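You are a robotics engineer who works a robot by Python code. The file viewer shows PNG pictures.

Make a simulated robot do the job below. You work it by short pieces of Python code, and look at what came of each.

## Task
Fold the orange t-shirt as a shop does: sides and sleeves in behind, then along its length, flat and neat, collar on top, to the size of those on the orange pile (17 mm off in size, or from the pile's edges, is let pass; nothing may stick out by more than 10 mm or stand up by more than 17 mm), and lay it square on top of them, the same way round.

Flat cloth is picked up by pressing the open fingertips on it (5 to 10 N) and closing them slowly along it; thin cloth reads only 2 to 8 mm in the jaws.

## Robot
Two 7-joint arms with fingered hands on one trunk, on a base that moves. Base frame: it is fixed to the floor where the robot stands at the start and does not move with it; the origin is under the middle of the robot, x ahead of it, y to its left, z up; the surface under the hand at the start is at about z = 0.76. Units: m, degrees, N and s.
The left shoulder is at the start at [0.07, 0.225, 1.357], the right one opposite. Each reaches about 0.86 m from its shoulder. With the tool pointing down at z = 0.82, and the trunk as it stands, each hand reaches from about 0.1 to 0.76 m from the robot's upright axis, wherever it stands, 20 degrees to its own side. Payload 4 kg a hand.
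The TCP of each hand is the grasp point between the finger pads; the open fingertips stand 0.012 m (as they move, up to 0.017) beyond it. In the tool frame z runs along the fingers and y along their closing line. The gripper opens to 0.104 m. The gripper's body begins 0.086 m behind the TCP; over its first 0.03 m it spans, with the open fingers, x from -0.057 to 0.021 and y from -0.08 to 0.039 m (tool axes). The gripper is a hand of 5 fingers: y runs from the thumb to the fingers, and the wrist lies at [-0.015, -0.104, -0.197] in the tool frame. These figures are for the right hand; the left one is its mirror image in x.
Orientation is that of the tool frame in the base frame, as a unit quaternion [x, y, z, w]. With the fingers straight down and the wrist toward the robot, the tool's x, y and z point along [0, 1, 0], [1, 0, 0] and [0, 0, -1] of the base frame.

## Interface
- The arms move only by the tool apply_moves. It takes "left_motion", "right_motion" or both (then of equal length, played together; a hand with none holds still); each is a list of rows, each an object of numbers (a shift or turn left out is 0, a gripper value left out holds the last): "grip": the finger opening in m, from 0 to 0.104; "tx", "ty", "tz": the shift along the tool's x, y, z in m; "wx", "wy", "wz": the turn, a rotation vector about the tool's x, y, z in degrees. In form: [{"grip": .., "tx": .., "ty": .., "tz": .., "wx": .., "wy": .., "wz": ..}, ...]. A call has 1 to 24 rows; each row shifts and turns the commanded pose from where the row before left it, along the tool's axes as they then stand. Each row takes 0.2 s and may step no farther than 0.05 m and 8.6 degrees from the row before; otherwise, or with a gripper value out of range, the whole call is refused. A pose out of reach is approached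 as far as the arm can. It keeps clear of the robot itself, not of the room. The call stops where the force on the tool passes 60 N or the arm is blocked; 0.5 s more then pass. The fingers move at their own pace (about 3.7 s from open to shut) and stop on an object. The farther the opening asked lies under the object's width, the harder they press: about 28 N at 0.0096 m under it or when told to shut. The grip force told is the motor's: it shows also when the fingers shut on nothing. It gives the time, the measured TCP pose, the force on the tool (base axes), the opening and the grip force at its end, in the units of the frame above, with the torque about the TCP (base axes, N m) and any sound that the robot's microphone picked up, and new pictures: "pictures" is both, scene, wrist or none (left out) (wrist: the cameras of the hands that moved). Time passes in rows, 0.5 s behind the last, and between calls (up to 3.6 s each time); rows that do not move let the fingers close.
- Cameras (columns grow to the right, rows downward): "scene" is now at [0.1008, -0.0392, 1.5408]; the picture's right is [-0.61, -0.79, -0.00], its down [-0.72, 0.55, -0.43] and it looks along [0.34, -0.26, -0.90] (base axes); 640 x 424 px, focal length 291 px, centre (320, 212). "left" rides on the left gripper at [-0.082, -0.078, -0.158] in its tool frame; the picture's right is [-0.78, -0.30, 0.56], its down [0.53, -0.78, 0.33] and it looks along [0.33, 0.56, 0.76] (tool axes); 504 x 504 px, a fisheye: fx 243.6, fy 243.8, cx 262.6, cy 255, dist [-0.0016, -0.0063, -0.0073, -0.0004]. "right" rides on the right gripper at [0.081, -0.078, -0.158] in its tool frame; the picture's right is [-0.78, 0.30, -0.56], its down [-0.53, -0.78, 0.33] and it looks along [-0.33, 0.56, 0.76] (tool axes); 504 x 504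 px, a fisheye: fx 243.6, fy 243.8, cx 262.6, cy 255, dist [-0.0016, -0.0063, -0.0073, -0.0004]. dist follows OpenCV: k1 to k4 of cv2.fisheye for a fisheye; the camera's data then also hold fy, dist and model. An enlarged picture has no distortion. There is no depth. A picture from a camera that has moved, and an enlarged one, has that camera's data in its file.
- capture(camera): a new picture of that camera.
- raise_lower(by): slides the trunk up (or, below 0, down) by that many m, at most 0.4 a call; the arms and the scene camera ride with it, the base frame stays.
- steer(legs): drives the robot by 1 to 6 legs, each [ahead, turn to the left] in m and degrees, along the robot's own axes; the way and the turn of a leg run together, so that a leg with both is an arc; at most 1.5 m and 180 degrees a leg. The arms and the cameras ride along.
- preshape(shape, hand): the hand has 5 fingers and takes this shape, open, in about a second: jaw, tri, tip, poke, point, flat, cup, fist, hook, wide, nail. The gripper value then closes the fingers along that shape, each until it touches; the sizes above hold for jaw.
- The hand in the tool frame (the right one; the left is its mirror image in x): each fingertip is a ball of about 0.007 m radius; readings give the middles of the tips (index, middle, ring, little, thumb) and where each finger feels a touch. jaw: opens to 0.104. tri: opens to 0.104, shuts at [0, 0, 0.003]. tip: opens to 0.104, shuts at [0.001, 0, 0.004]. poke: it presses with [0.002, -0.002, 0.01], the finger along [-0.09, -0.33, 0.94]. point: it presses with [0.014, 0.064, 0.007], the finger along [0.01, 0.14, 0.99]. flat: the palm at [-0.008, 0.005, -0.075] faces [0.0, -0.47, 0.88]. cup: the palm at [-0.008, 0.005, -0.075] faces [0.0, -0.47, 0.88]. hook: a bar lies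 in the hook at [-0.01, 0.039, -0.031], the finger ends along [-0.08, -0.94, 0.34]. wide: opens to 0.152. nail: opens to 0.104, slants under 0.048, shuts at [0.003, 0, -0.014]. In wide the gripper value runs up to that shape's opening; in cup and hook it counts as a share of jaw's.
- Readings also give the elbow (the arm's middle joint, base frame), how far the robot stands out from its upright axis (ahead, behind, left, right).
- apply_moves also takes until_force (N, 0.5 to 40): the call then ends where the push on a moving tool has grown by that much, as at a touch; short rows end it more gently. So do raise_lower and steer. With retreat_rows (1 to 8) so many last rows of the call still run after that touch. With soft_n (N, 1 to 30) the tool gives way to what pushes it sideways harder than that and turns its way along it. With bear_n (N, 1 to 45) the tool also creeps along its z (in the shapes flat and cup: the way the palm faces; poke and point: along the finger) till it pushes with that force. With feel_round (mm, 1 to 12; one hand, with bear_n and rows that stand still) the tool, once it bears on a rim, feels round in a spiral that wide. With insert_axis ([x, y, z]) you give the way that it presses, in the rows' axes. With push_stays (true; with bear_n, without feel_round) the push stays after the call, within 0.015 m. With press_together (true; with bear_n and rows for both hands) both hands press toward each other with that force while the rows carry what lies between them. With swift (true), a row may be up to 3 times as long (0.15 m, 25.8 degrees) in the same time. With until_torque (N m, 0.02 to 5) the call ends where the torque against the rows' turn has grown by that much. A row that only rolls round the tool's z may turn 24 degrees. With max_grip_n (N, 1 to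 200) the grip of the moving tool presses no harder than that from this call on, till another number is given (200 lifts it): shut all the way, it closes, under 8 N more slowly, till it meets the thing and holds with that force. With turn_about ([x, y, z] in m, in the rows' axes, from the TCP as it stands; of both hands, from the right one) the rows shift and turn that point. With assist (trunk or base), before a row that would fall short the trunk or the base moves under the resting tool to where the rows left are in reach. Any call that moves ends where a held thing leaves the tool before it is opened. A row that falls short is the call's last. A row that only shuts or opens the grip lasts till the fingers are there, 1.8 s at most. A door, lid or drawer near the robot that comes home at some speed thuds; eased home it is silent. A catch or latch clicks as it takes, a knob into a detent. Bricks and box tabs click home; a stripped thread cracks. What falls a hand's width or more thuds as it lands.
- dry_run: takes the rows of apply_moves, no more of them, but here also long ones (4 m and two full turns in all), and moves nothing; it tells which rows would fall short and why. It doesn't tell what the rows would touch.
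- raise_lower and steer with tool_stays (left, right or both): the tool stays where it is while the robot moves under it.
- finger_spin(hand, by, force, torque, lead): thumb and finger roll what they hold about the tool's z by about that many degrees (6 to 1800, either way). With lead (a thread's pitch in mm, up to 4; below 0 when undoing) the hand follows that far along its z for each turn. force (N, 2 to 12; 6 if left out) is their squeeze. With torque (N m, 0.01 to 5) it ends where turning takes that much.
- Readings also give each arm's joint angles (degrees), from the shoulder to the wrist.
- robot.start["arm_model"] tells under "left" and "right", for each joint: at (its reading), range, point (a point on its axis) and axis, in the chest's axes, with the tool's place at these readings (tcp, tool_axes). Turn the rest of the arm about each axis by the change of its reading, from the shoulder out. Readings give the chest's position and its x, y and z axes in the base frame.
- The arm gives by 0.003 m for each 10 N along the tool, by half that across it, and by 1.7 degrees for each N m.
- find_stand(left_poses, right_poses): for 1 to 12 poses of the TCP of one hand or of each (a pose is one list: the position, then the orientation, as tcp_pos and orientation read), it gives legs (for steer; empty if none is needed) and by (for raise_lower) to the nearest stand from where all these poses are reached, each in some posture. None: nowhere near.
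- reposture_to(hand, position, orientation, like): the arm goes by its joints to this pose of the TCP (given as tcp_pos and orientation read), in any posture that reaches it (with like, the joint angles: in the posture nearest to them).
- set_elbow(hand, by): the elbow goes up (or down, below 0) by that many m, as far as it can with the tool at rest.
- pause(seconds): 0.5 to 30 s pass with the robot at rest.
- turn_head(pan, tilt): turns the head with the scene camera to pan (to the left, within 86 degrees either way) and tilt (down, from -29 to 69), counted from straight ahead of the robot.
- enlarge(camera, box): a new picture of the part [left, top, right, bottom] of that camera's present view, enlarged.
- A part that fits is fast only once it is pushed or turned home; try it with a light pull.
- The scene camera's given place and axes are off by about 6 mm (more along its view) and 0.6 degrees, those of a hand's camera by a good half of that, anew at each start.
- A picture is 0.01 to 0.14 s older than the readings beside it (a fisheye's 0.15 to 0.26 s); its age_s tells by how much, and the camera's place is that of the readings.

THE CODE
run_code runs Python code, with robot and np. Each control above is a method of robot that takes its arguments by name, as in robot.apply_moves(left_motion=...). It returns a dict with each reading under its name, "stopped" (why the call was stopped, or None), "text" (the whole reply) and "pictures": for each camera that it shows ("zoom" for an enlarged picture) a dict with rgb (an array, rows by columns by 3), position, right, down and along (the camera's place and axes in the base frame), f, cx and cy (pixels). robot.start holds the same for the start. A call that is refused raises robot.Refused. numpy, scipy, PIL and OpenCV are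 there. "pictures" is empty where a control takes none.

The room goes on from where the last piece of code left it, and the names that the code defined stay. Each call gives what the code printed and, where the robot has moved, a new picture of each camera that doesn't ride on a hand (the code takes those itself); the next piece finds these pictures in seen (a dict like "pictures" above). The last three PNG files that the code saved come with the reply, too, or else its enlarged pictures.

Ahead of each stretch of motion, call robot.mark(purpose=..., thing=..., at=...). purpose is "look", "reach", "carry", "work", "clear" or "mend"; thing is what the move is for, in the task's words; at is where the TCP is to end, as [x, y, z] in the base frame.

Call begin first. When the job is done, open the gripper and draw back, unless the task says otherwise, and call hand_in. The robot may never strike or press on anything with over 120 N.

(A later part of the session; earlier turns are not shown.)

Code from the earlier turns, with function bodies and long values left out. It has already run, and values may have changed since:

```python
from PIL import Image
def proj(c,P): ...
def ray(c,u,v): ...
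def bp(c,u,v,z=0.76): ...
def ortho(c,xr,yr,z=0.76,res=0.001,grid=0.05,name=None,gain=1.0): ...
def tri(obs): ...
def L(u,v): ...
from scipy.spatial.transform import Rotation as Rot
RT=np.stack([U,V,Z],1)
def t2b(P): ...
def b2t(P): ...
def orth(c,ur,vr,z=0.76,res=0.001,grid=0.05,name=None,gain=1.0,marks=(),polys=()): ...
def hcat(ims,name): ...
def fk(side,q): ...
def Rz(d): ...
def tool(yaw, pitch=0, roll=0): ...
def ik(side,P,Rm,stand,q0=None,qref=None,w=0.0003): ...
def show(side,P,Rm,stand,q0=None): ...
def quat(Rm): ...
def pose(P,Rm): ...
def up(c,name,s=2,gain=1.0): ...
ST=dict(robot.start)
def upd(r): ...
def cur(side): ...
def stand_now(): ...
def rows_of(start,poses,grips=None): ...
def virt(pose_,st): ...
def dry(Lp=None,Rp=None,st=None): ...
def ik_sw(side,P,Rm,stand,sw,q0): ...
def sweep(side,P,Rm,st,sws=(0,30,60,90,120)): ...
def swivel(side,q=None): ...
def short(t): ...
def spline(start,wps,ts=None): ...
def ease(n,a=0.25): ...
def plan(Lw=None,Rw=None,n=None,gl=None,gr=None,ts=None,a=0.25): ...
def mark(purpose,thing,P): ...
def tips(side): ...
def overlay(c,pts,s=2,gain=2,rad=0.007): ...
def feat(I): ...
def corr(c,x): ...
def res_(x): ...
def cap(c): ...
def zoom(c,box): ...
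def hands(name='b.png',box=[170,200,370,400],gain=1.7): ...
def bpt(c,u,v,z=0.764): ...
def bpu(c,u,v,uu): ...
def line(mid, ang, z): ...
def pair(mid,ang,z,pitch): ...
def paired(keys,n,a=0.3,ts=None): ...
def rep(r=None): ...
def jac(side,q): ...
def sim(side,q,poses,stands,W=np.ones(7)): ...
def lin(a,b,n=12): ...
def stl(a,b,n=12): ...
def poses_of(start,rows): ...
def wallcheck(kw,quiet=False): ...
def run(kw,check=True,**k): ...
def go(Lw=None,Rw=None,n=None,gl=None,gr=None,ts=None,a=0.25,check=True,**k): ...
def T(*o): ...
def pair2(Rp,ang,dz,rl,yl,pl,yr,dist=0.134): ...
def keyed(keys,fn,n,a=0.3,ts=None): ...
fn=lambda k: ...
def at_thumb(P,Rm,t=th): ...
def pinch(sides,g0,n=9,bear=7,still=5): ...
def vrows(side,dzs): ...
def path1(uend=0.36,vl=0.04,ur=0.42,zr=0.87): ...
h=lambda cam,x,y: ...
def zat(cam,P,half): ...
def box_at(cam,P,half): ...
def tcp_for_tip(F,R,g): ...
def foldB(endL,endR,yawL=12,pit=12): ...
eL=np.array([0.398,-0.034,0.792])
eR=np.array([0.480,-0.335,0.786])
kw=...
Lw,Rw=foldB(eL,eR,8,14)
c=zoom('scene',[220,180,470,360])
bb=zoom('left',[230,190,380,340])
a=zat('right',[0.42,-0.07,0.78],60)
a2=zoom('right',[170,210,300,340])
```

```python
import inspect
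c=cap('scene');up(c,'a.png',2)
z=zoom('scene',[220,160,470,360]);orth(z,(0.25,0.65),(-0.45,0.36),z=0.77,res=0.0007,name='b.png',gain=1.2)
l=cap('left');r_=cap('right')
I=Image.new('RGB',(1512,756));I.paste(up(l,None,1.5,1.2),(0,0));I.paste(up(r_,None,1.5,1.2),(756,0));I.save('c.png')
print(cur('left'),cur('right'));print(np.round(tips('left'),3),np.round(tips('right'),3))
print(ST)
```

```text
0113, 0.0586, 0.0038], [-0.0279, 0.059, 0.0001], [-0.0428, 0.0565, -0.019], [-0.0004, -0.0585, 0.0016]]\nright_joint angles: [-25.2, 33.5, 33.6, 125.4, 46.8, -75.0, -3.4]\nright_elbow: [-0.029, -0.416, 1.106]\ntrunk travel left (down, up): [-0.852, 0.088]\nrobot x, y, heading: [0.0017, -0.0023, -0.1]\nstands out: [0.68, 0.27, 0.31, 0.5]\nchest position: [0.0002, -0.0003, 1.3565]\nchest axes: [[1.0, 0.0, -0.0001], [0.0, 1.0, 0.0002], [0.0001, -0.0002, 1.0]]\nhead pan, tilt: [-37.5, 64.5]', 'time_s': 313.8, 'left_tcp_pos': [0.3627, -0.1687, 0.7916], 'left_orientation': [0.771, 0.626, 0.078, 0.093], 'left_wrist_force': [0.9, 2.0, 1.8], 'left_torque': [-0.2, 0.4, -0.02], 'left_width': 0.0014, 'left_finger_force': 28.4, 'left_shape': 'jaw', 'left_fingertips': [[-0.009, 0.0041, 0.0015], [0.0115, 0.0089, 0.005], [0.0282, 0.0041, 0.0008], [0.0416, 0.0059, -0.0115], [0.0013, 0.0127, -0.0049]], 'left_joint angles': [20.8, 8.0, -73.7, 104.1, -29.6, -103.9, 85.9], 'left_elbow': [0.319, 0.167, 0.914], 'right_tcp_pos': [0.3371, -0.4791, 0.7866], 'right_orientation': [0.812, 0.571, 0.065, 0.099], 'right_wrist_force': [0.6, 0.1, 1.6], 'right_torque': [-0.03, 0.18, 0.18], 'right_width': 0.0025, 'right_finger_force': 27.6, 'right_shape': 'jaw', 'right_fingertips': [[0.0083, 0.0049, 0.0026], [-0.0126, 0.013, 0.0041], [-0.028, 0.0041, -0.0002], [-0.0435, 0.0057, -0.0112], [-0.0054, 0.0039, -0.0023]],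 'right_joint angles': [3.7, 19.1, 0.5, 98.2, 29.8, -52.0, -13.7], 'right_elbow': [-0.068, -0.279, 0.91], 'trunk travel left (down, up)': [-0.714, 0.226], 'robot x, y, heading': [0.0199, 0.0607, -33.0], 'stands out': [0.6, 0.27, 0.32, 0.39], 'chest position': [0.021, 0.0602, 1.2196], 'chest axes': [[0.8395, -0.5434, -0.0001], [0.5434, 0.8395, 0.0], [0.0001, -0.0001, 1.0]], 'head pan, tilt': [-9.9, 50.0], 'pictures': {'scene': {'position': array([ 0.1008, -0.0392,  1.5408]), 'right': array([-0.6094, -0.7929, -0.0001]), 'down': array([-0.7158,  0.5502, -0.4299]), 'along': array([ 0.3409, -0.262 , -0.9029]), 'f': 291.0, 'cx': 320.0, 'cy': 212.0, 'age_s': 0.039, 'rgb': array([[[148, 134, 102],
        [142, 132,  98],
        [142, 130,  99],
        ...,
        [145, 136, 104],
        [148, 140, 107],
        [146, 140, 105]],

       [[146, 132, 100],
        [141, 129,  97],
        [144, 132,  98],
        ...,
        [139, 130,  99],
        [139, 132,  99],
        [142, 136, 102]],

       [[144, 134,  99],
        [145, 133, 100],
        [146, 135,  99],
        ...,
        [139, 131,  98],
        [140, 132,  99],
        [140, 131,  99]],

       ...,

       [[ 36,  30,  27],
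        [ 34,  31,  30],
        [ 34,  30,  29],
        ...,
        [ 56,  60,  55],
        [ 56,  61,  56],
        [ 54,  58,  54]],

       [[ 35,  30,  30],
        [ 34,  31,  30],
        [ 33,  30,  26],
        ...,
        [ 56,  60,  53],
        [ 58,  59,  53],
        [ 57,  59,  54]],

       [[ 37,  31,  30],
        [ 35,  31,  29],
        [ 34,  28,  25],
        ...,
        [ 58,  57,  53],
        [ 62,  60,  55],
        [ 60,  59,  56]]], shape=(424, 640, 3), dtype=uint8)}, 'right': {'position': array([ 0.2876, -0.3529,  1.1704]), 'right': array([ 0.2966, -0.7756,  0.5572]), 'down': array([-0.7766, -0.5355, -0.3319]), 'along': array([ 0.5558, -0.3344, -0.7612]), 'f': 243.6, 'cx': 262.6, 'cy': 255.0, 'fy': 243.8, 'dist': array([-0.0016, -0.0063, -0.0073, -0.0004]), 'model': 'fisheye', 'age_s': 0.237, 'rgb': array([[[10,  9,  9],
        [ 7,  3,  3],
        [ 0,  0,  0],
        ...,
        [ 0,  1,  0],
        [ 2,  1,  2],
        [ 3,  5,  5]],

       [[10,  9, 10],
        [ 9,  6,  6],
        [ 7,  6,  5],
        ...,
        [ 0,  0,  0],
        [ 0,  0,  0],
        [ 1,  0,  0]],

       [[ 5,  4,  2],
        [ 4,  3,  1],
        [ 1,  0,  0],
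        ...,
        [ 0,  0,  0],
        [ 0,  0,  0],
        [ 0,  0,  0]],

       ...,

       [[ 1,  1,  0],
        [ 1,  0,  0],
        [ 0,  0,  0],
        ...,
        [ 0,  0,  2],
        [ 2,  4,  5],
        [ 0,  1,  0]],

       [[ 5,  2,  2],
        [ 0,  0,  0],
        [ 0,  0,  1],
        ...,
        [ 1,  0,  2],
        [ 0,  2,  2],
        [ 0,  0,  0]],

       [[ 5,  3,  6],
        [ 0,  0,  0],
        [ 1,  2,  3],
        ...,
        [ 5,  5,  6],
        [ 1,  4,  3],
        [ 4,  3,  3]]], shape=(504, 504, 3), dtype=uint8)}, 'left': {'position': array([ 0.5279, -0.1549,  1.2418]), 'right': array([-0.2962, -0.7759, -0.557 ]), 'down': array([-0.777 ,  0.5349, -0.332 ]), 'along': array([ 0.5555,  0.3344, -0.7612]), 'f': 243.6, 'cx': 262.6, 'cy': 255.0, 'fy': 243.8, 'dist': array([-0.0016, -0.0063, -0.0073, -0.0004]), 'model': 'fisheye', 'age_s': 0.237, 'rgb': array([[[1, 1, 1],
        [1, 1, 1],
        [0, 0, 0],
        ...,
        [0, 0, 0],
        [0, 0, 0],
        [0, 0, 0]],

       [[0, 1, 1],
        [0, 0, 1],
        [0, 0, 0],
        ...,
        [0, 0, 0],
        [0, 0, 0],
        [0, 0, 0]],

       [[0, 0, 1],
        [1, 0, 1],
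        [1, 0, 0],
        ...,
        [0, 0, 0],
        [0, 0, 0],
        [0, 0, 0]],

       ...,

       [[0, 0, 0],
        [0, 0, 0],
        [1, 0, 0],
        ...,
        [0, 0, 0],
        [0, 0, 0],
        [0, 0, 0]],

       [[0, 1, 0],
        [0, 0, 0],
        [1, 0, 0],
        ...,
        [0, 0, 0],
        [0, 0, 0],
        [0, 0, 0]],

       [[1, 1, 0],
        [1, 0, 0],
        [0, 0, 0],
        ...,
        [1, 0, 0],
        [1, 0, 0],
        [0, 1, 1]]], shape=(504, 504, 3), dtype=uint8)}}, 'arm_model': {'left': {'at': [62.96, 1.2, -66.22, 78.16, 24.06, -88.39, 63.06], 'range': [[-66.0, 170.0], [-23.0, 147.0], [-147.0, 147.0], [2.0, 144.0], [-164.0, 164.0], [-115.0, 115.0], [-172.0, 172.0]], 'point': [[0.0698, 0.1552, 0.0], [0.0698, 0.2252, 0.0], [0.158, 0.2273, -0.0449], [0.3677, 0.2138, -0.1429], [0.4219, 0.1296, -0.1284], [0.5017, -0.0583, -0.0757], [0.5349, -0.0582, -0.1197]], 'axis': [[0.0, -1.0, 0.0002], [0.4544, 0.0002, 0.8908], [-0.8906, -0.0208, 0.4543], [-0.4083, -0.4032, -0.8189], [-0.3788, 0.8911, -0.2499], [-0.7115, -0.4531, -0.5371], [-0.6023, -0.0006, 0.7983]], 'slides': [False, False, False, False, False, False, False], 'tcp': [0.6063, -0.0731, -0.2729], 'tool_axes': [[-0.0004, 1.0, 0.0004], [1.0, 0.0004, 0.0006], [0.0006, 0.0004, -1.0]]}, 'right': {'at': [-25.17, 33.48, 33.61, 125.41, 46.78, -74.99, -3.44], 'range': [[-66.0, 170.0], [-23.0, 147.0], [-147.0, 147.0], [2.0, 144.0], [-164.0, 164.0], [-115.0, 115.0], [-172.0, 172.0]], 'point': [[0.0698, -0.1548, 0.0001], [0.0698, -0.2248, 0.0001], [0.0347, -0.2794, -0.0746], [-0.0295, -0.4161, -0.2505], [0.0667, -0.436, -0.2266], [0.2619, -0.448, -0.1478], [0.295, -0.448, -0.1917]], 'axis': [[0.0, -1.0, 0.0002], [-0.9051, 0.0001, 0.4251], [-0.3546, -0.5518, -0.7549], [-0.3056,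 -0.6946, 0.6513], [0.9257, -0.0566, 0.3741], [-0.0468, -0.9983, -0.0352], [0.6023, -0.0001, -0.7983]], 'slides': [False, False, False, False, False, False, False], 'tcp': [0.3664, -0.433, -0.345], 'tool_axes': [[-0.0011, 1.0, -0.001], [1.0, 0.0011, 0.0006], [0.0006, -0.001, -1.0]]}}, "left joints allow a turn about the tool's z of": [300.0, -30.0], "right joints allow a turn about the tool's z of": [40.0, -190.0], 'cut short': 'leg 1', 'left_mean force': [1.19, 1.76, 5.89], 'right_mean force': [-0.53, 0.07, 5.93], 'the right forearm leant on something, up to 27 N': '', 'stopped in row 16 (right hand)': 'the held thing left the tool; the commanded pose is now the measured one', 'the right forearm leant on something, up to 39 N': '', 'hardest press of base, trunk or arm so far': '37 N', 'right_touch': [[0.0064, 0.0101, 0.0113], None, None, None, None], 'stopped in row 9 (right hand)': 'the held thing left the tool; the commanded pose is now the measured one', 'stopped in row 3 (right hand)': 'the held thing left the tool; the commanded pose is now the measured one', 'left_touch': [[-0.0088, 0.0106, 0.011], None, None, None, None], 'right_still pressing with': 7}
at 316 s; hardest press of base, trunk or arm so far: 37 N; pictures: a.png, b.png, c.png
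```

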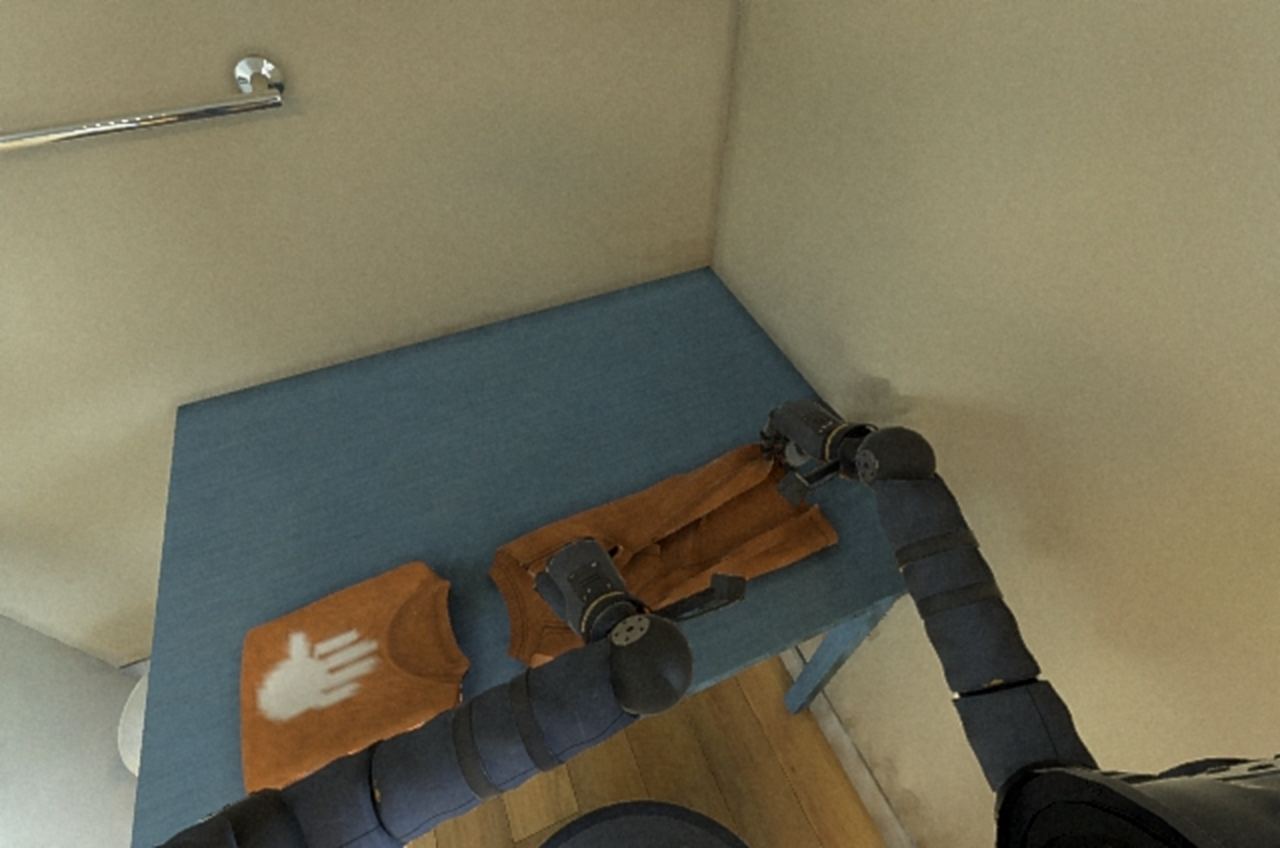

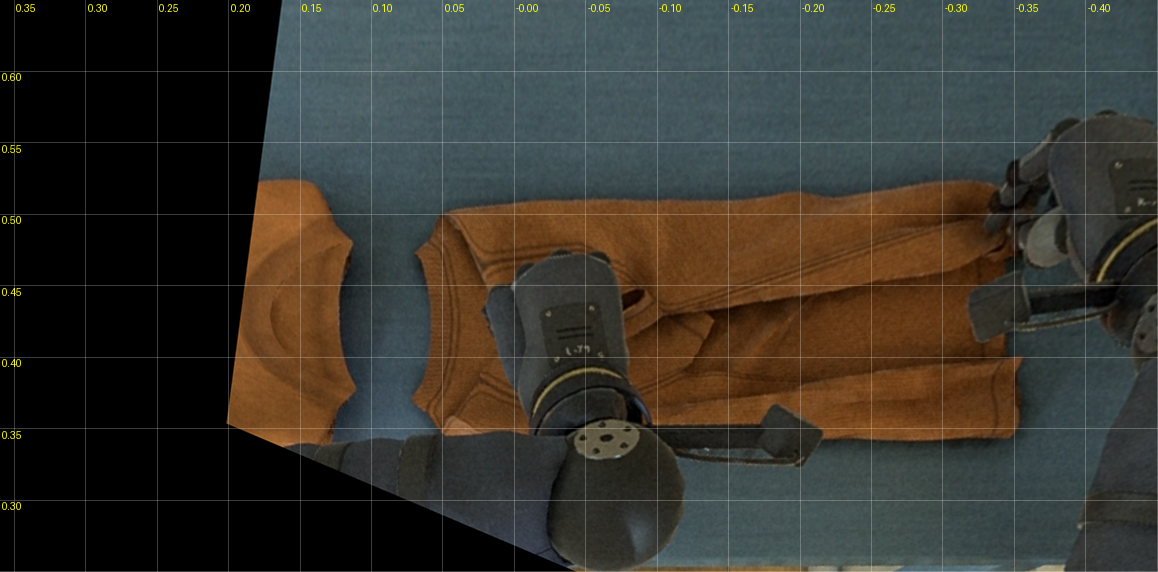

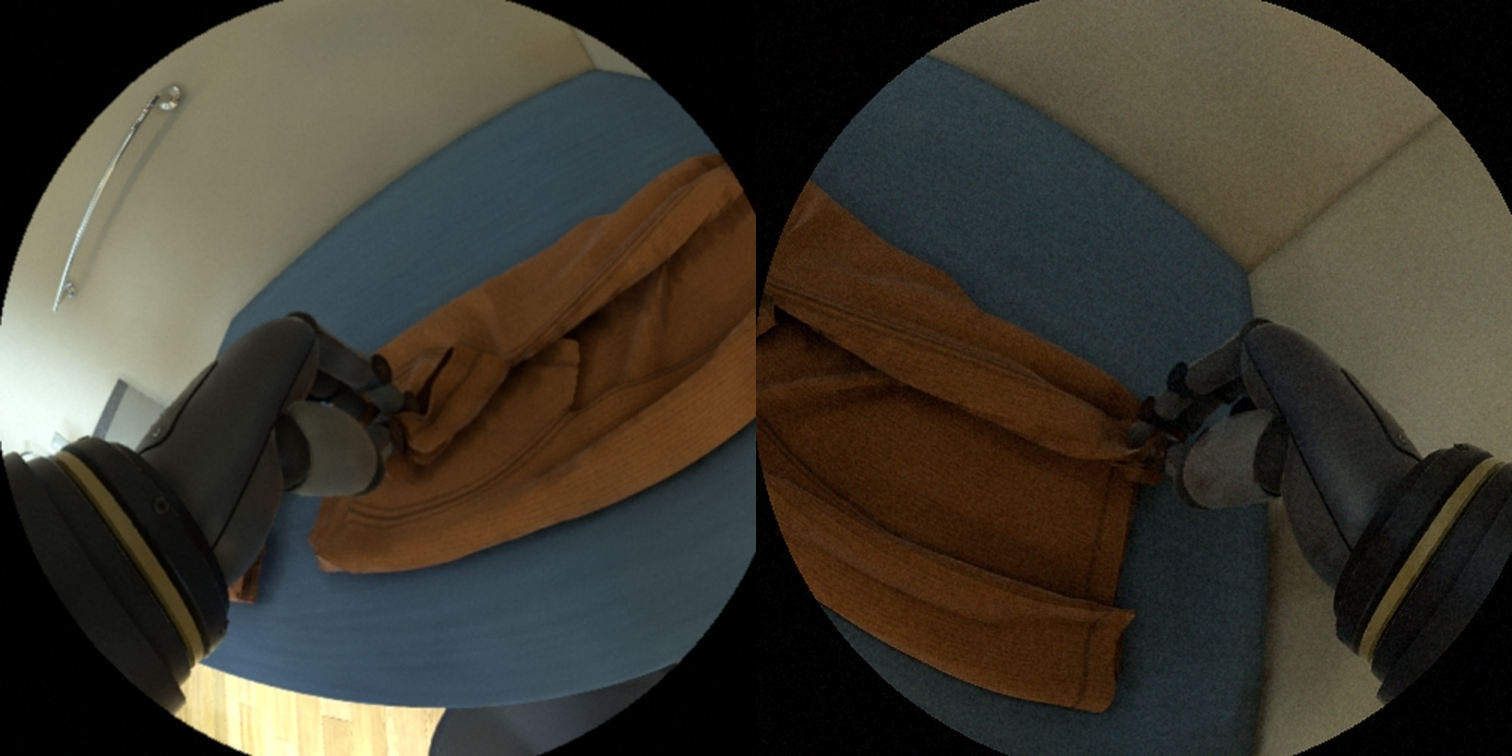

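```python
zl=zat('left',np.array([0.42,-0.06,0.785]),70);up(zl,'a.png',1.5,1.5)
zr=zat('right',np.array([0.48,-0.32,0.78]),70);up(zr,'b.png',1.5,1.8)
print(np.round(tips('left'),3));print(np.round(tips('right'),3))
```

```text
[[ 0.404 -0.043  0.791]
 [ 0.407 -0.022  0.789]
 [ 0.399 -0.007  0.792]
 [ 0.396  0.006  0.804]
 [ 0.409 -0.032  0.799]]
[[ 0.485 -0.327  0.785]
 [ 0.494 -0.348  0.786]
 [ 0.484 -0.364  0.788]
 [ 0.483 -0.379  0.799]
 [ 0.483 -0.341  0.79 ]]
at 316 s; hardest press of base, trunk or arm so far: 37 N; pictures: a.png, b.png
```

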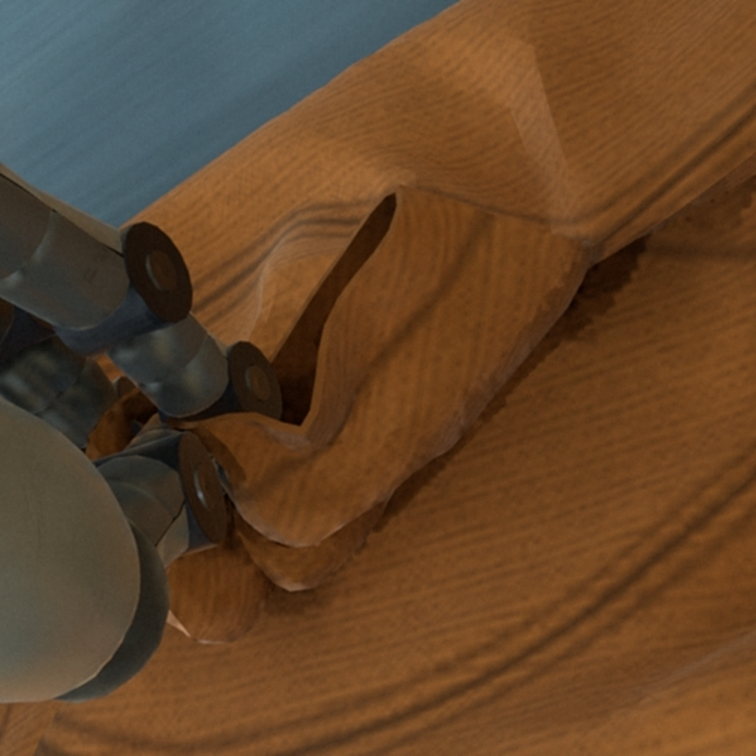

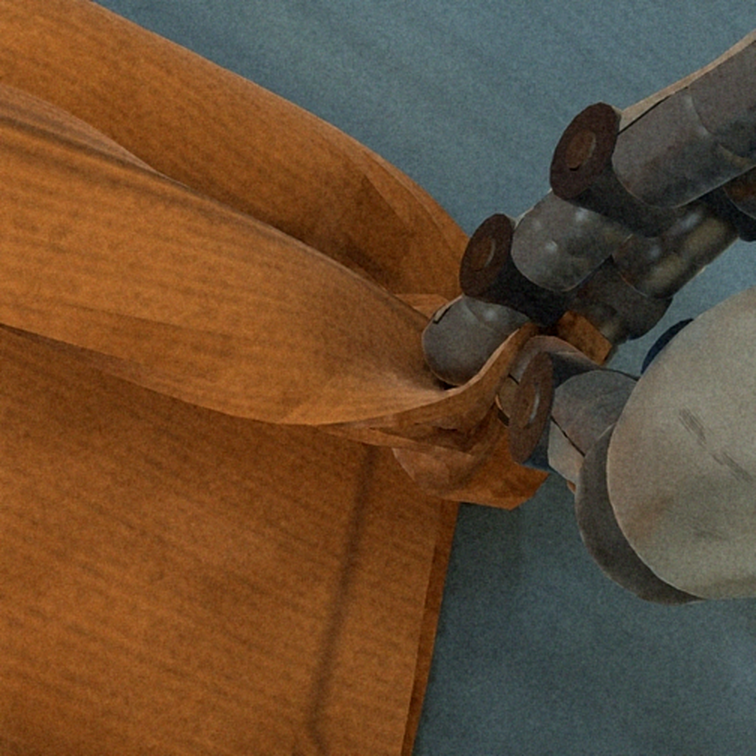

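```python
def open_keep(side,g,n,dP=np.zeros(3),R1=None,g0=0.0):
    P,Rm=cur(side);R1=Rm if R1 is None else R1
    F=P+Rm@np.array([0,g0/2+0.007,0.004]);ps=[];gs=[]
    for k in range(1,n+1):
        s=k/n;Rk=(Rot.from_matrix(Rm)*Rot.from_rotvec(s*(Rot.from_matrix(Rm).inv()*Rot.from_matrix(R1)).as_rotvec())).as_matrix()
        gk=g0+(g-g0)*s;ps.append((F+dP*s-Rk@np.array([0,gk/2+0.007,0.004]),Rk));gs.append(float(gk))
    return rows_of(cur(side),ps,gs),ps[-1]
rl,pl=open_keep('left',0.03,6,np.array([0,0,-0.003]),tool(8,10))
rr,pr=open_keep('right',0.03,6,np.array([-0.002,0,-0.003]),tool(0,4))
kw=dict(left_motion=rl,right_motion=rr)
print(robot.dry_run(**kw)['text'][:400]);print(wallcheck(kw),pl[0],pr[0])
```

```text
every row is in reach
left fingertips at the last pose, as now bent (base frame): [[0.351, -0.175, 0.785], [0.36, -0.155, 0.784], [0.358, -0.139, 0.786], [0.361, -0.125, 0.799], [0.36, -0.167, 0.794]]
right fingertips at the last pose, as now bent (base frame): [[0.329, -0.467, 0.781], [0.33, -0.489, 0.78], [0.316, -0.501, 0.784], [0.312, -0.515, 0.796], [0.324, -0.479, 0.786]]
  pred elbow min v -0.295 z 0.911, wrist min v -0.351 [  7.  20.  -1.  98.  28. -64. -10.]
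True [ 0.384  -0.0372  0.7865] [ 0.4636 -0.3358  0.7838]
at 316 s; hardest press of base, trunk or arm so far: 37 N; pictures: scene
```

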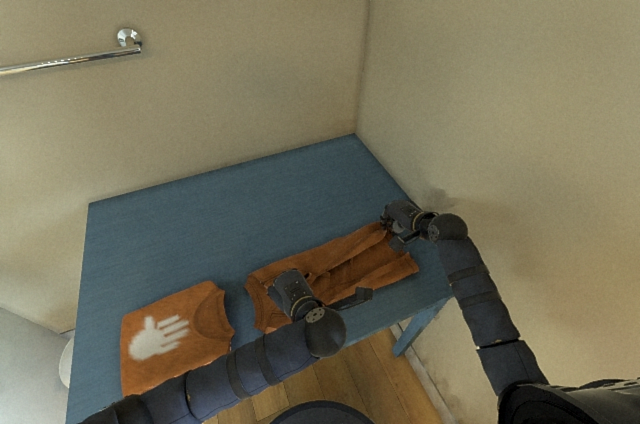

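```python
mark('clear','far side and sleeve of the orange t-shirt',pl[0])
r=robot.apply_moves(**kw);rep(r)
zl=zat('left',np.array([0.42,-0.06,0.785]),70);up(zl,'a.png',1.2,1.5)
zr=zat('right',np.array([0.48,-0.32,0.78]),70);up(zr,'b.png',1.2,1.8)
z=zoom('scene',[220,160,470,360]);orth(z,(0.28,0.6),(-0.42,0.15),z=0.77,res=0.0006,name='c.png',gain=1.2)
print(np.round(tips('left'),3));print(np.round(tips('right'),3))
```

```text
t 317.4 stopped: None stand [ -0.001   0.064 -13.015   1.22 ]
  l [ 0.3838 -0.0369  0.7864] yaw 8.1 tilt 9.9 w 0.0255 gf 0.0 F [1.1 1.9 2.5] elb [0.235 0.266 0.911] q [  19.    8.  -72.  105.  -27. -104.   85.]
  r [ 0.4633 -0.3349  0.7828] yaw -0.3 tilt 4.5 w 0.0286 gf 0.0 F [ 1.5 -0.4  0.1] elb [ 0.044 -0.295  0.914] q [  6.  20.  -1.  98.  28. -63. -10.]
  !! hardest press of base, trunk or arm so far: 37 N
[[ 0.395 -0.04   0.787]
 [ 0.397 -0.023  0.787]
 [ 0.395 -0.007  0.789]
 [ 0.394  0.008  0.801]
 [ 0.375 -0.04   0.786]]
[[ 0.486 -0.33   0.781]
 [ 0.485 -0.346  0.781]
 [ 0.485 -0.363  0.785]
 [ 0.487 -0.378  0.797]
 [ 0.441 -0.334  0.778]]
at 318 s; hardest press of base, trunk or arm so far: 37 N; pictures: scene, a.png, b.png, c.png
```

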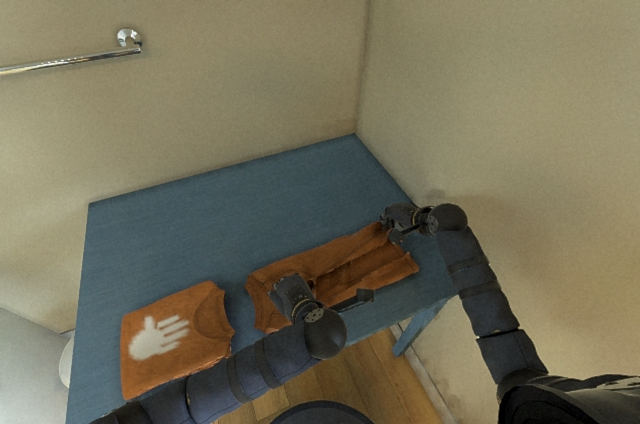

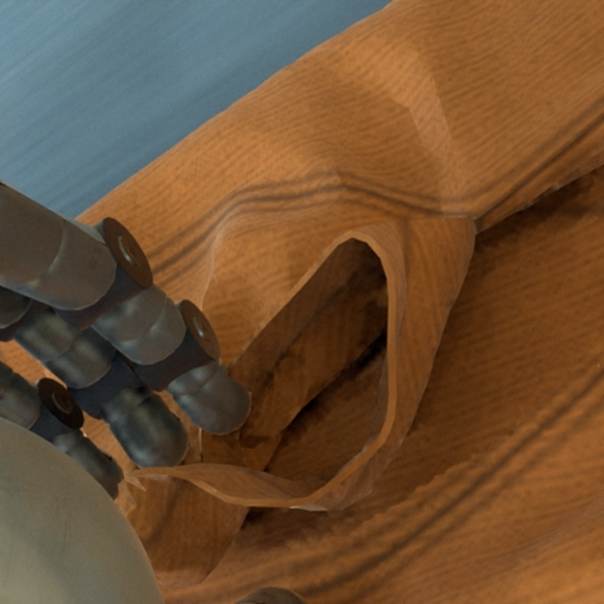

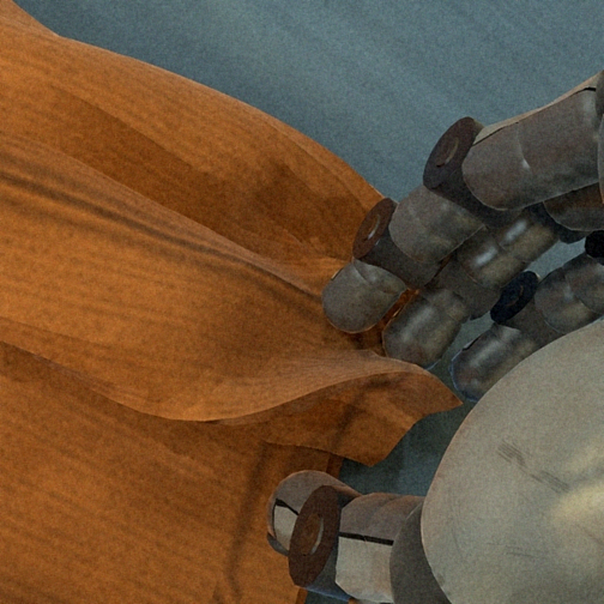

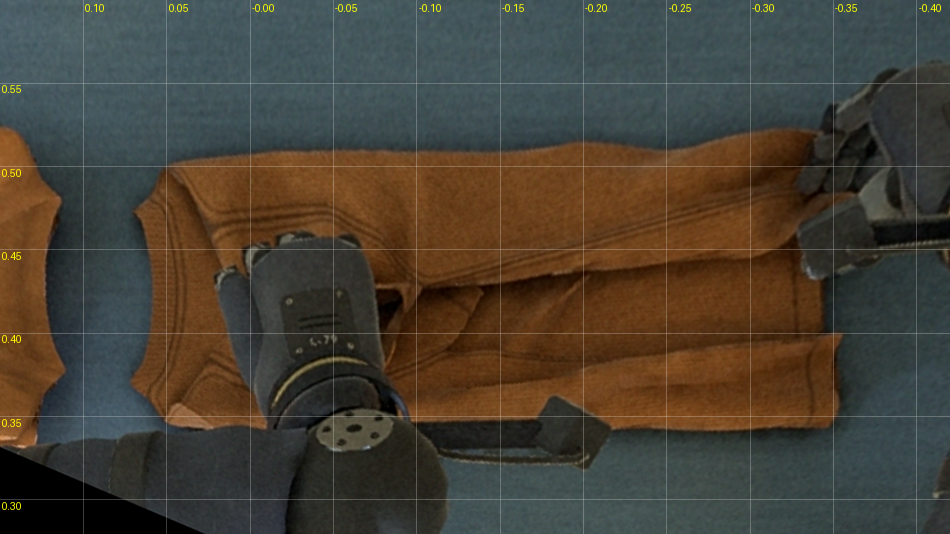

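```python
PL,RL=cur('left');PR,RR=cur('right')
Lw=[(PL+np.array([-0.012,-0.014,0.001]),tool(6,10)),(PL+np.array([-0.03,-0.03,0.003]),tool(4,10)),(PL+np.array([-0.045,-0.035,0.02]),tool(0,12)),(PL+np.array([-0.05,-0.02,0.07]),tool(-10,16))]
Rw=[(PR+np.array([-0.012,0.001,0.0]),tool(0,2)),(PR+np.array([-0.028,0.003,0.001]),tool(0,0)),(PR+np.array([-0.042,0.005,0.018]),tool(0,2)),(PR+np.array([-0.06,0.01,0.07]),tool(-5,8))]
kw=plan(Lw,Rw,n=12,ts=[0,0.25,0.5,0.72,1])
print(robot.dry_run(**kw)['text'][:200]);print(wallcheck(kw))
print([np.round(p[0],3) for p in poses_of(cur('left'),kw['left_motion'])])
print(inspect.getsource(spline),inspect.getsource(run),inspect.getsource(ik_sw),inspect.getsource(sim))
```

```text
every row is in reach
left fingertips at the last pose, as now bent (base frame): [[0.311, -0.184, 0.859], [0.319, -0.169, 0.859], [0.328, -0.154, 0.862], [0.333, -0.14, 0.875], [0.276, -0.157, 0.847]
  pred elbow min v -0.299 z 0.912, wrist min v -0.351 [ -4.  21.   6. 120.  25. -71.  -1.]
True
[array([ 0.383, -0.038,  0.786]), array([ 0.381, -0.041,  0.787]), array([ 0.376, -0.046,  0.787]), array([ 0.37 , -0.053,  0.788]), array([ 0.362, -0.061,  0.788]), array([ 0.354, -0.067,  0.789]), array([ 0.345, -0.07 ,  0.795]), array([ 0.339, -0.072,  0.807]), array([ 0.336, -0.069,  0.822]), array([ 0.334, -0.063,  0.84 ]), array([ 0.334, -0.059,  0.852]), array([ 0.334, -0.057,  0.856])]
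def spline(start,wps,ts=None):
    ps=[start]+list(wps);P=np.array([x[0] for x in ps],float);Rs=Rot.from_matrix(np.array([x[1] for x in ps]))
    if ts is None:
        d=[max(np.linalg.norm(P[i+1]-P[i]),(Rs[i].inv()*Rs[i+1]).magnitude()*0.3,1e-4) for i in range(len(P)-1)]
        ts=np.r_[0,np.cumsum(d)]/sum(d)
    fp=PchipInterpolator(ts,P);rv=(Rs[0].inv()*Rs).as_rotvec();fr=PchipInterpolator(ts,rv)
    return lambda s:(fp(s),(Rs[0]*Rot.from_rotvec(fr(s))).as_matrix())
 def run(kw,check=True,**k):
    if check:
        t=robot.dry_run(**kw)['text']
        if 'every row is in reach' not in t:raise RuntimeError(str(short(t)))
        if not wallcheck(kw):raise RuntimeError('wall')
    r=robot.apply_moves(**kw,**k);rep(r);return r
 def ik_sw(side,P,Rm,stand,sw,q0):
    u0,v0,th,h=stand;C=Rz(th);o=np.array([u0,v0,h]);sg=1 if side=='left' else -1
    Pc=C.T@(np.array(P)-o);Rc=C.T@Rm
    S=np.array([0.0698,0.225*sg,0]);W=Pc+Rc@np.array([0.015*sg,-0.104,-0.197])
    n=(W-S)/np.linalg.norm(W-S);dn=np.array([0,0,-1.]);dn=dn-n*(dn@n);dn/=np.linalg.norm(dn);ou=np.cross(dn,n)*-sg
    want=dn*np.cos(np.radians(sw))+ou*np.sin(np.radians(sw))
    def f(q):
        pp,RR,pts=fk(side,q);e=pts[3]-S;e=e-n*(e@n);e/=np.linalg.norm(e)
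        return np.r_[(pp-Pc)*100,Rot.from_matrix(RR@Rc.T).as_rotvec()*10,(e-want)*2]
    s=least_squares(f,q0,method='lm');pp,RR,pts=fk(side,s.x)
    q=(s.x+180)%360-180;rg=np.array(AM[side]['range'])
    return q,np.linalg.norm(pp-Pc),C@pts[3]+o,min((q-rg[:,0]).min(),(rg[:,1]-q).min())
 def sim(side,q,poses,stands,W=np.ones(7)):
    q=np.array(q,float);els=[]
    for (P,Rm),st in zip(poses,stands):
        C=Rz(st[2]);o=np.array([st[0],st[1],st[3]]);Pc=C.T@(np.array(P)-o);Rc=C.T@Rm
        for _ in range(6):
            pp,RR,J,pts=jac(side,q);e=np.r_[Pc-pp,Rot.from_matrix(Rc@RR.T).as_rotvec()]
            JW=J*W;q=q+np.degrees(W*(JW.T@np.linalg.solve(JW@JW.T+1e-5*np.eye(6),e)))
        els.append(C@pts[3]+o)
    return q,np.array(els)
at 318 s; hardest press of base, trunk or arm so far: 37 N; pictures: scene
```

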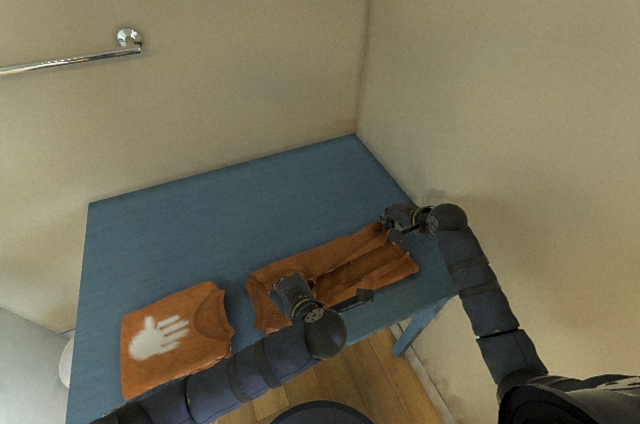

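```python
Lw=[(PL+np.array([-0.010,-0.014,0.002]),tool(4,6)),(PL+np.array([-0.027,-0.03,0.005]),tool(0,5)),(PL+np.array([-0.04,-0.035,0.024]),tool(-3,8)),(PL+np.array([-0.05,-0.02,0.075]),tool(-12,16))]
kw=plan(Lw,Rw,n=12,ts=[0,0.25,0.5,0.72,1])
mark('work','far sleeve and hem corner of the orange t-shirt',Lw[-1][0])
r=run(kw)
zl=zat('left',np.array([0.42,-0.05,0.78]),80);up(zl,'a.png',1.2,1.5)
zr=zat('right',np.array([0.45,-0.29,0.78]),90);up(zr,'b.png',1.2,1.8)
z=zoom('scene',[220,160,470,360]);orth(z,(0.28,0.6),(-0.42,0.15),z=0.77,res=0.0006,name='c.png',gain=1.2)
```

```text
pred elbow min v -0.299 z 0.912, wrist min v -0.351 [ -4.  21.   6. 120.  25. -71.  -1.]
t 320.8 stopped: None stand [ -0.001   0.064 -13.015   1.219]
  l [ 0.3333 -0.0571  0.862 ] yaw -12.0 tilt 16.2 w 0.0302 gf 0.0 F [0.7 2.9 1.5] elb [0.257 0.274 0.92 ] q [  24.   10.  -83.  122.  -29. -107.   74.]
  r [ 0.4038 -0.3249  0.8531] yaw -5.1 tilt 7.9 w 0.0286 gf 0.0 F [-0.6 -0.1 -1.9] elb [-0.009 -0.286  0.91 ] q [ -4.  21.   6. 120.  25. -72.  -2.]
  !! hardest press of base, trunk or arm so far: 37 N
at 321 s; hardest press of base, trunk or arm so far: 37 N; pictures: scene, a.png, b.png, c.png
```

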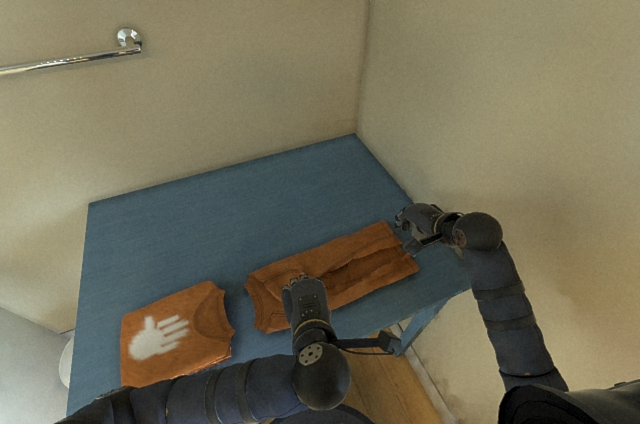

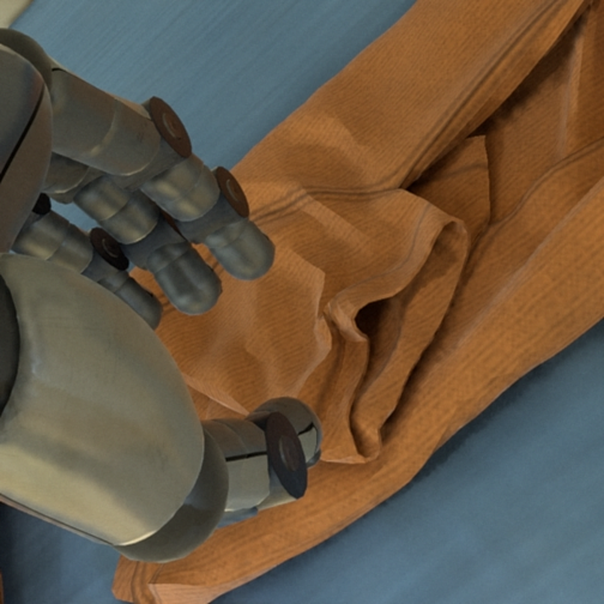

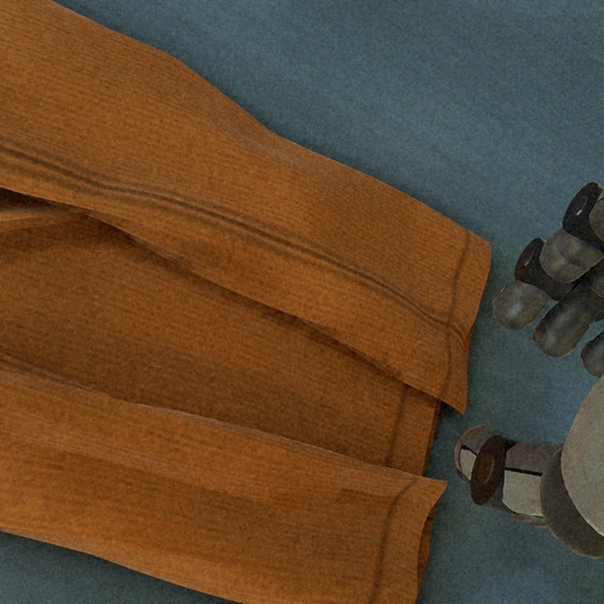

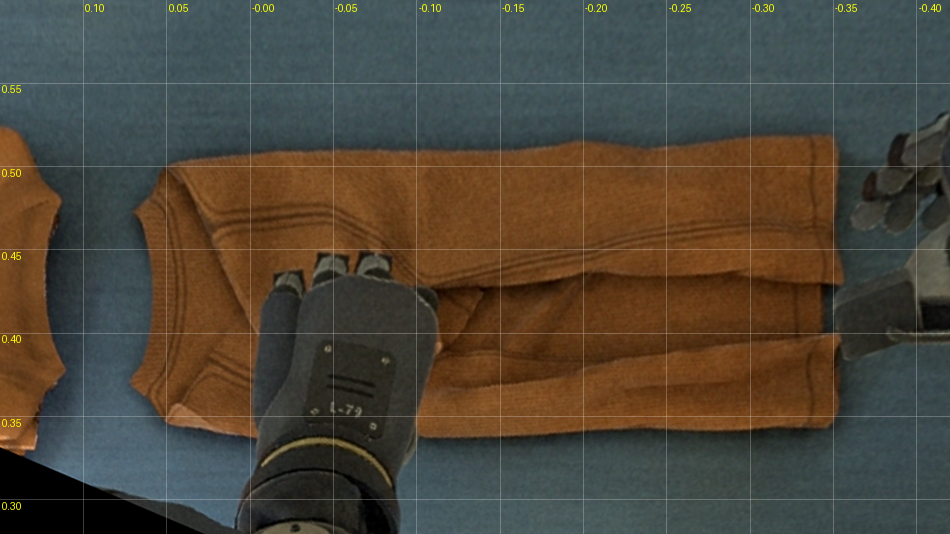

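```python
def best(side,P,Rm,st,sws=(-20,0,20,40,60,80,100),show=False):
    out=[]
    for seed in ([20,20,0,80,0,-70,0.],):
        q=np.array(seed)
        for sw in sws:
            q2,e,el,m=ik_sw(side,P,Rm,st,sw,q)
            if e<0.002:
                q=q2
                ok=(el[1]>-0.37) and (el[2]>0.86 or el[0]<0.18)
                out.append((m if ok else m-100,sw,q2,el))
                if show:print('   ',side[0],sw,np.round(q2),np.round(el,2),'m %.0f'%m)
    if not out:return (-999,None,None,None)
    return max(out,key=lambda x:x[0])
def camp(side,P,Rm):return P+Rm@np.array([-0.082 if side=='left' else 0.081,-0.078,-0.158])
# roll sign check
for ro in(12,-12):
    print(ro,camp('left',np.array([0.49,-0.342,0.776]),tool(-110,0,ro)),camp('right',np.array([0.368,-0.342,0.776]),tool(-70,0,ro)))
import time;t0=time.time()
st=(0.03,0.1,-50,1.3)
best('left',np.array([0.49,-0.342,0.776]),tool(-105,0,-12),st,show=True)
best('right',np.array([0.368,-0.342,0.776]),tool(-65,0,12),st,show=True)
best('left',np.array([0.49,0.04,0.79]),tool(-105,0,-12),st,show=True)
best('right',np.array([0.36,0.04,0.79]),tool(-65,0,12),st,show=True)
print(time.time()-t0)
```

```text
12 [ 0.4104 -0.23    0.9135] [ 0.3849 -0.2528  0.9474]
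-12 [ 0.4722 -0.2525  0.9476] [ 0.4466 -0.2304  0.9137]
    l -20 [ 56.  -6.  36.   7.   8. -54. -74.] [ 0.41 -0.04  1.13] m 5
    l 0 [ 56.  -6.  43.   7.   2. -54. -75.] [ 0.41 -0.04  1.13] m 5
    l 20 [ 56.  -6.  46.   7.  -1. -54. -75.] [ 0.41 -0.04  1.13] m 5
    l 40 [ 56.  -6.  44.   7.   0. -54. -75.] [ 0.41 -0.04  1.13] m 5
    l 60 [ 56.  -5.  29.   7.  15. -54. -74.] [ 0.41 -0.04  1.13] m 5
    l 80 [ 56.  -5.  24.   7.  20. -54. -73.] [ 0.41 -0.04  1.13] m 5
    l 100 [ 56.  -5.  24.   7.  20. -54. -73.] [ 0.41 -0.04  1.13] m 5
    r -20 [  9. -17.  -9.  76. -25. -51.  35.] [ 0.02 -0.09  0.99] m 6
    r 0 [ 13.  -6. -24.  76. -18. -56.  50.] [-0.01 -0.14  0.98] m 17
    r 20 [ 19.   4. -40.  76. -11. -59.  64.] [-0.03 -0.2   0.99] m 27
    r 40 [ 28.  12. -58.  76.  -3. -60.  79.] [-0.03 -0.26  1.02] m 35
    r 60 [ 40.  17. -77.  76.   5. -60.  94.] [-0.02 -0.31  1.06] m 40
    r 80 [ 52.  17. -96.  76.  13. -58. 108.] [ 0.   -0.34  1.1 ] m 40
    r 100 [  64.   14. -116.   76.   21.  -54.  123.] [ 0.04 -0.36  1.15] m 31
    l -20 [  10.  -10.   54.   96.   20. -114.  -96.] [0.26 0.11 0.98] m 1
    l 0 [  -0.   -0.   39.   96.   38. -106.  -82.] [0.27 0.19 0.97] m 9
    l 20 [ -8.  12.  26.  96.  53. -95. -71.] [0.29 0.26 0.98] m 20
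    l 40 [-13.  26.  13.  96.  66. -82. -64.] [0.33 0.32 1.01] m 33
    l 60 [-15.  40.   0.  96.  78. -68. -59.] [0.38 0.36 1.05] m 47
    l 80 [-12.  54. -16.  96.  90. -53. -57.] [0.44 0.38 1.1 ] m 48
    l 100 [  2.  67. -42.  96. 104. -38. -59.] [0.49 0.37 1.16] m 48
    r -20 [ -9. -19. -67.  77. -52. -76.  91.] [-0.03  0.01  1.  ] m 4
    r 0 [  3. -15. -80.  77. -38. -85. 100.] [-0.   -0.04  0.99] m 8
    r 20 [ 15. -15. -92.  77. -23. -92. 111.] [ 0.03 -0.09  1.  ] m 8
    r 40 [  27.  -16. -105.   77.   -7.  -95.  123.] [ 0.08 -0.13  1.02] m 7
    r 60 [  39.  -21. -117.   77.   10.  -95.  136.] [ 0.12 -0.15  1.06] m 2
    r 80 [  50.  -27. -129.   77.   26.  -91.  148.] [ 0.17 -0.15  1.11] m -4
    r 100 [  60.  -36. -140.   77.   41.  -84.  159.] [ 0.2  -0.13  1.16] m -13
2.6628687381744385
at 321 s; hardest press of base, trunk or arm so far: 37 N; pictures: none, as the robot has not moved
```

```python
def best2(side,P,Rm,st,sws=(10,45,80)):
    return best(side,P,Rm,st,sws)[0]
def reach_d(side,P,Rm,st):
    sg=1 if side=='left' else -1
    S=np.array([st[0],st[1],st[3]])+Rz(st[2])@np.array([0.0698,0.225*sg,0]);W=np.array(P)+Rm@np.array([0.015*sg,-0.104,-0.197]);return np.linalg.norm(W-S)
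t0=time.time()
RLh=tool(-100,0,-12);RRh=tool(-60,0,12)
for st in [(0.08,0.15,-45,1.15),(0.08,0.15,-55,1.15),(0.08,0.15,-35,1.15),(0.03,0.12,-45,1.15),(0.03,0.12,-55,1.15),(0.08,0.2,-55,1.15),(0.08,0.2,-65,1.15),(0.1,0.1,-45,1.2)]:
    o=[]
    for v in(-0.342,0.04):
        o+=[best2('left',np.array([0.49,v,0.78]),RLh,st),best2('right',np.array([0.365,v,0.78]),RRh,st)]
    print(st,np.round(o),'dL %.3f'%reach_d('left',[0.49,-0.342,0.776],RLh,st),'dR %.3f'%reach_d('right',[0.365,0.04,0.78],RRh,st))
print(time.time()-t0)
```

```text
(0.08, 0.15, -45, 1.15) [  29.   36.   23. -139.] dL 0.607 dR 0.381
(0.08, 0.15, -55, 1.15) [  47.   45.   18. -139.] dL 0.568 dR 0.400
(0.08, 0.15, -35, 1.15) [ 0. 28. 30.  1.] dL 0.646 dR 0.360
(0.03, 0.12, -45, 1.15) [ 35.  35.  30. -90.] dL 0.607 dR 0.433
(0.03, 0.12, -55, 1.15) [  53.   44.   25. -125.] dL 0.569 dR 0.452
(0.08, 0.2, -55, 1.15) [36. 53. 22. 13.] dL 0.610 dR 0.386
(0.08, 0.2, -65, 1.15) [  54.   40.   17. -142.] dL 0.572 dR 0.407
(0.1, 0.1, -45, 1.2) [38. 33. 23.  8.] dL 0.575 dR 0.416
2.1154234409332275
at 321 s; hardest press of base, trunk or arm so far: 37 N; pictures: none, as the robot has not moved
```

```python
def pose7(P,Rm):return [float(x) for x in t2b(np.array(P,float))]+[float(x) for x in Rot.from_matrix(RT@Rm).as_quat()]
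def legs_end(legs,st=None):
    u,v,th,h=st or stand_now()
    for a,t in legs:
        tr=np.radians(t);th0=np.radians(th)
        if abs(t)<1e-6:u+=a*np.cos(th0);v+=a*np.sin(th0)
        else:
            Rr=a/tr;u+=Rr*(np.sin(th0+tr)-np.sin(th0));v-=Rr*(np.cos(th0+tr)-np.cos(th0))
        th+=t
    return u,v,th
def fs(Lp,Rp):
    r=robot.find_stand(left_poses=[pose7(*p) for p in Lp],right_poses=[pose7(*p) for p in Rp]);print(r['text'][:400])
    if r.get('legs') is not None:print('   ->',np.round(legs_end(r['legs']),3),r.get('by'))
    return r
A=([0.49,-0.342,0.776],RLh),([0.368,-0.342,0.776],RRh)
B=([0.49,-0.15,0.93],RLh),([0.365,-0.15,0.93],RRh)
C=([0.487,0.04,0.785],RLh),([0.36,0.04,0.785],RRh)
Dd=([0.487,0.33,1.02],RLh),([0.36,0.33,1.02],RRh)
E=([0.487,0.135,0.82],RLh),([0.355,0.135,0.82],RRh)
for S in([A],[A,B],[A,B,C],[C,E],[C,Dd,E]):
    r=fs([s[0] for s in S],[s[1] for s in S])
```

```text
legs: [[0.0, -33.7], [0.2704, 0.0], [0.0, 33.7]]
by: 0.0
   -> [  0.184  -0.133 -13.015] 0.0
legs: [[0.0, -63.4], [0.1677, 0.0], [0.0, 48.4]]
by: -0.1
   -> [  0.038  -0.099 -28.015] -0.1
legs: None
by: None
legs: [[0.0, -90.0], [-0.075, 0.0], [0.0, 90.0]]
by: -0.2
   -> [  0.016   0.137 -13.015] -0.2
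legs: [[0.0, -76.0], [-0.3092, 0.0], [0.0, 61.0]]
by: -0.2
   -> [ -0.006   0.373 -28.015] -0.2
at 321 s; hardest press of base, trunk or arm so far: 37 N; pictures: scene
```

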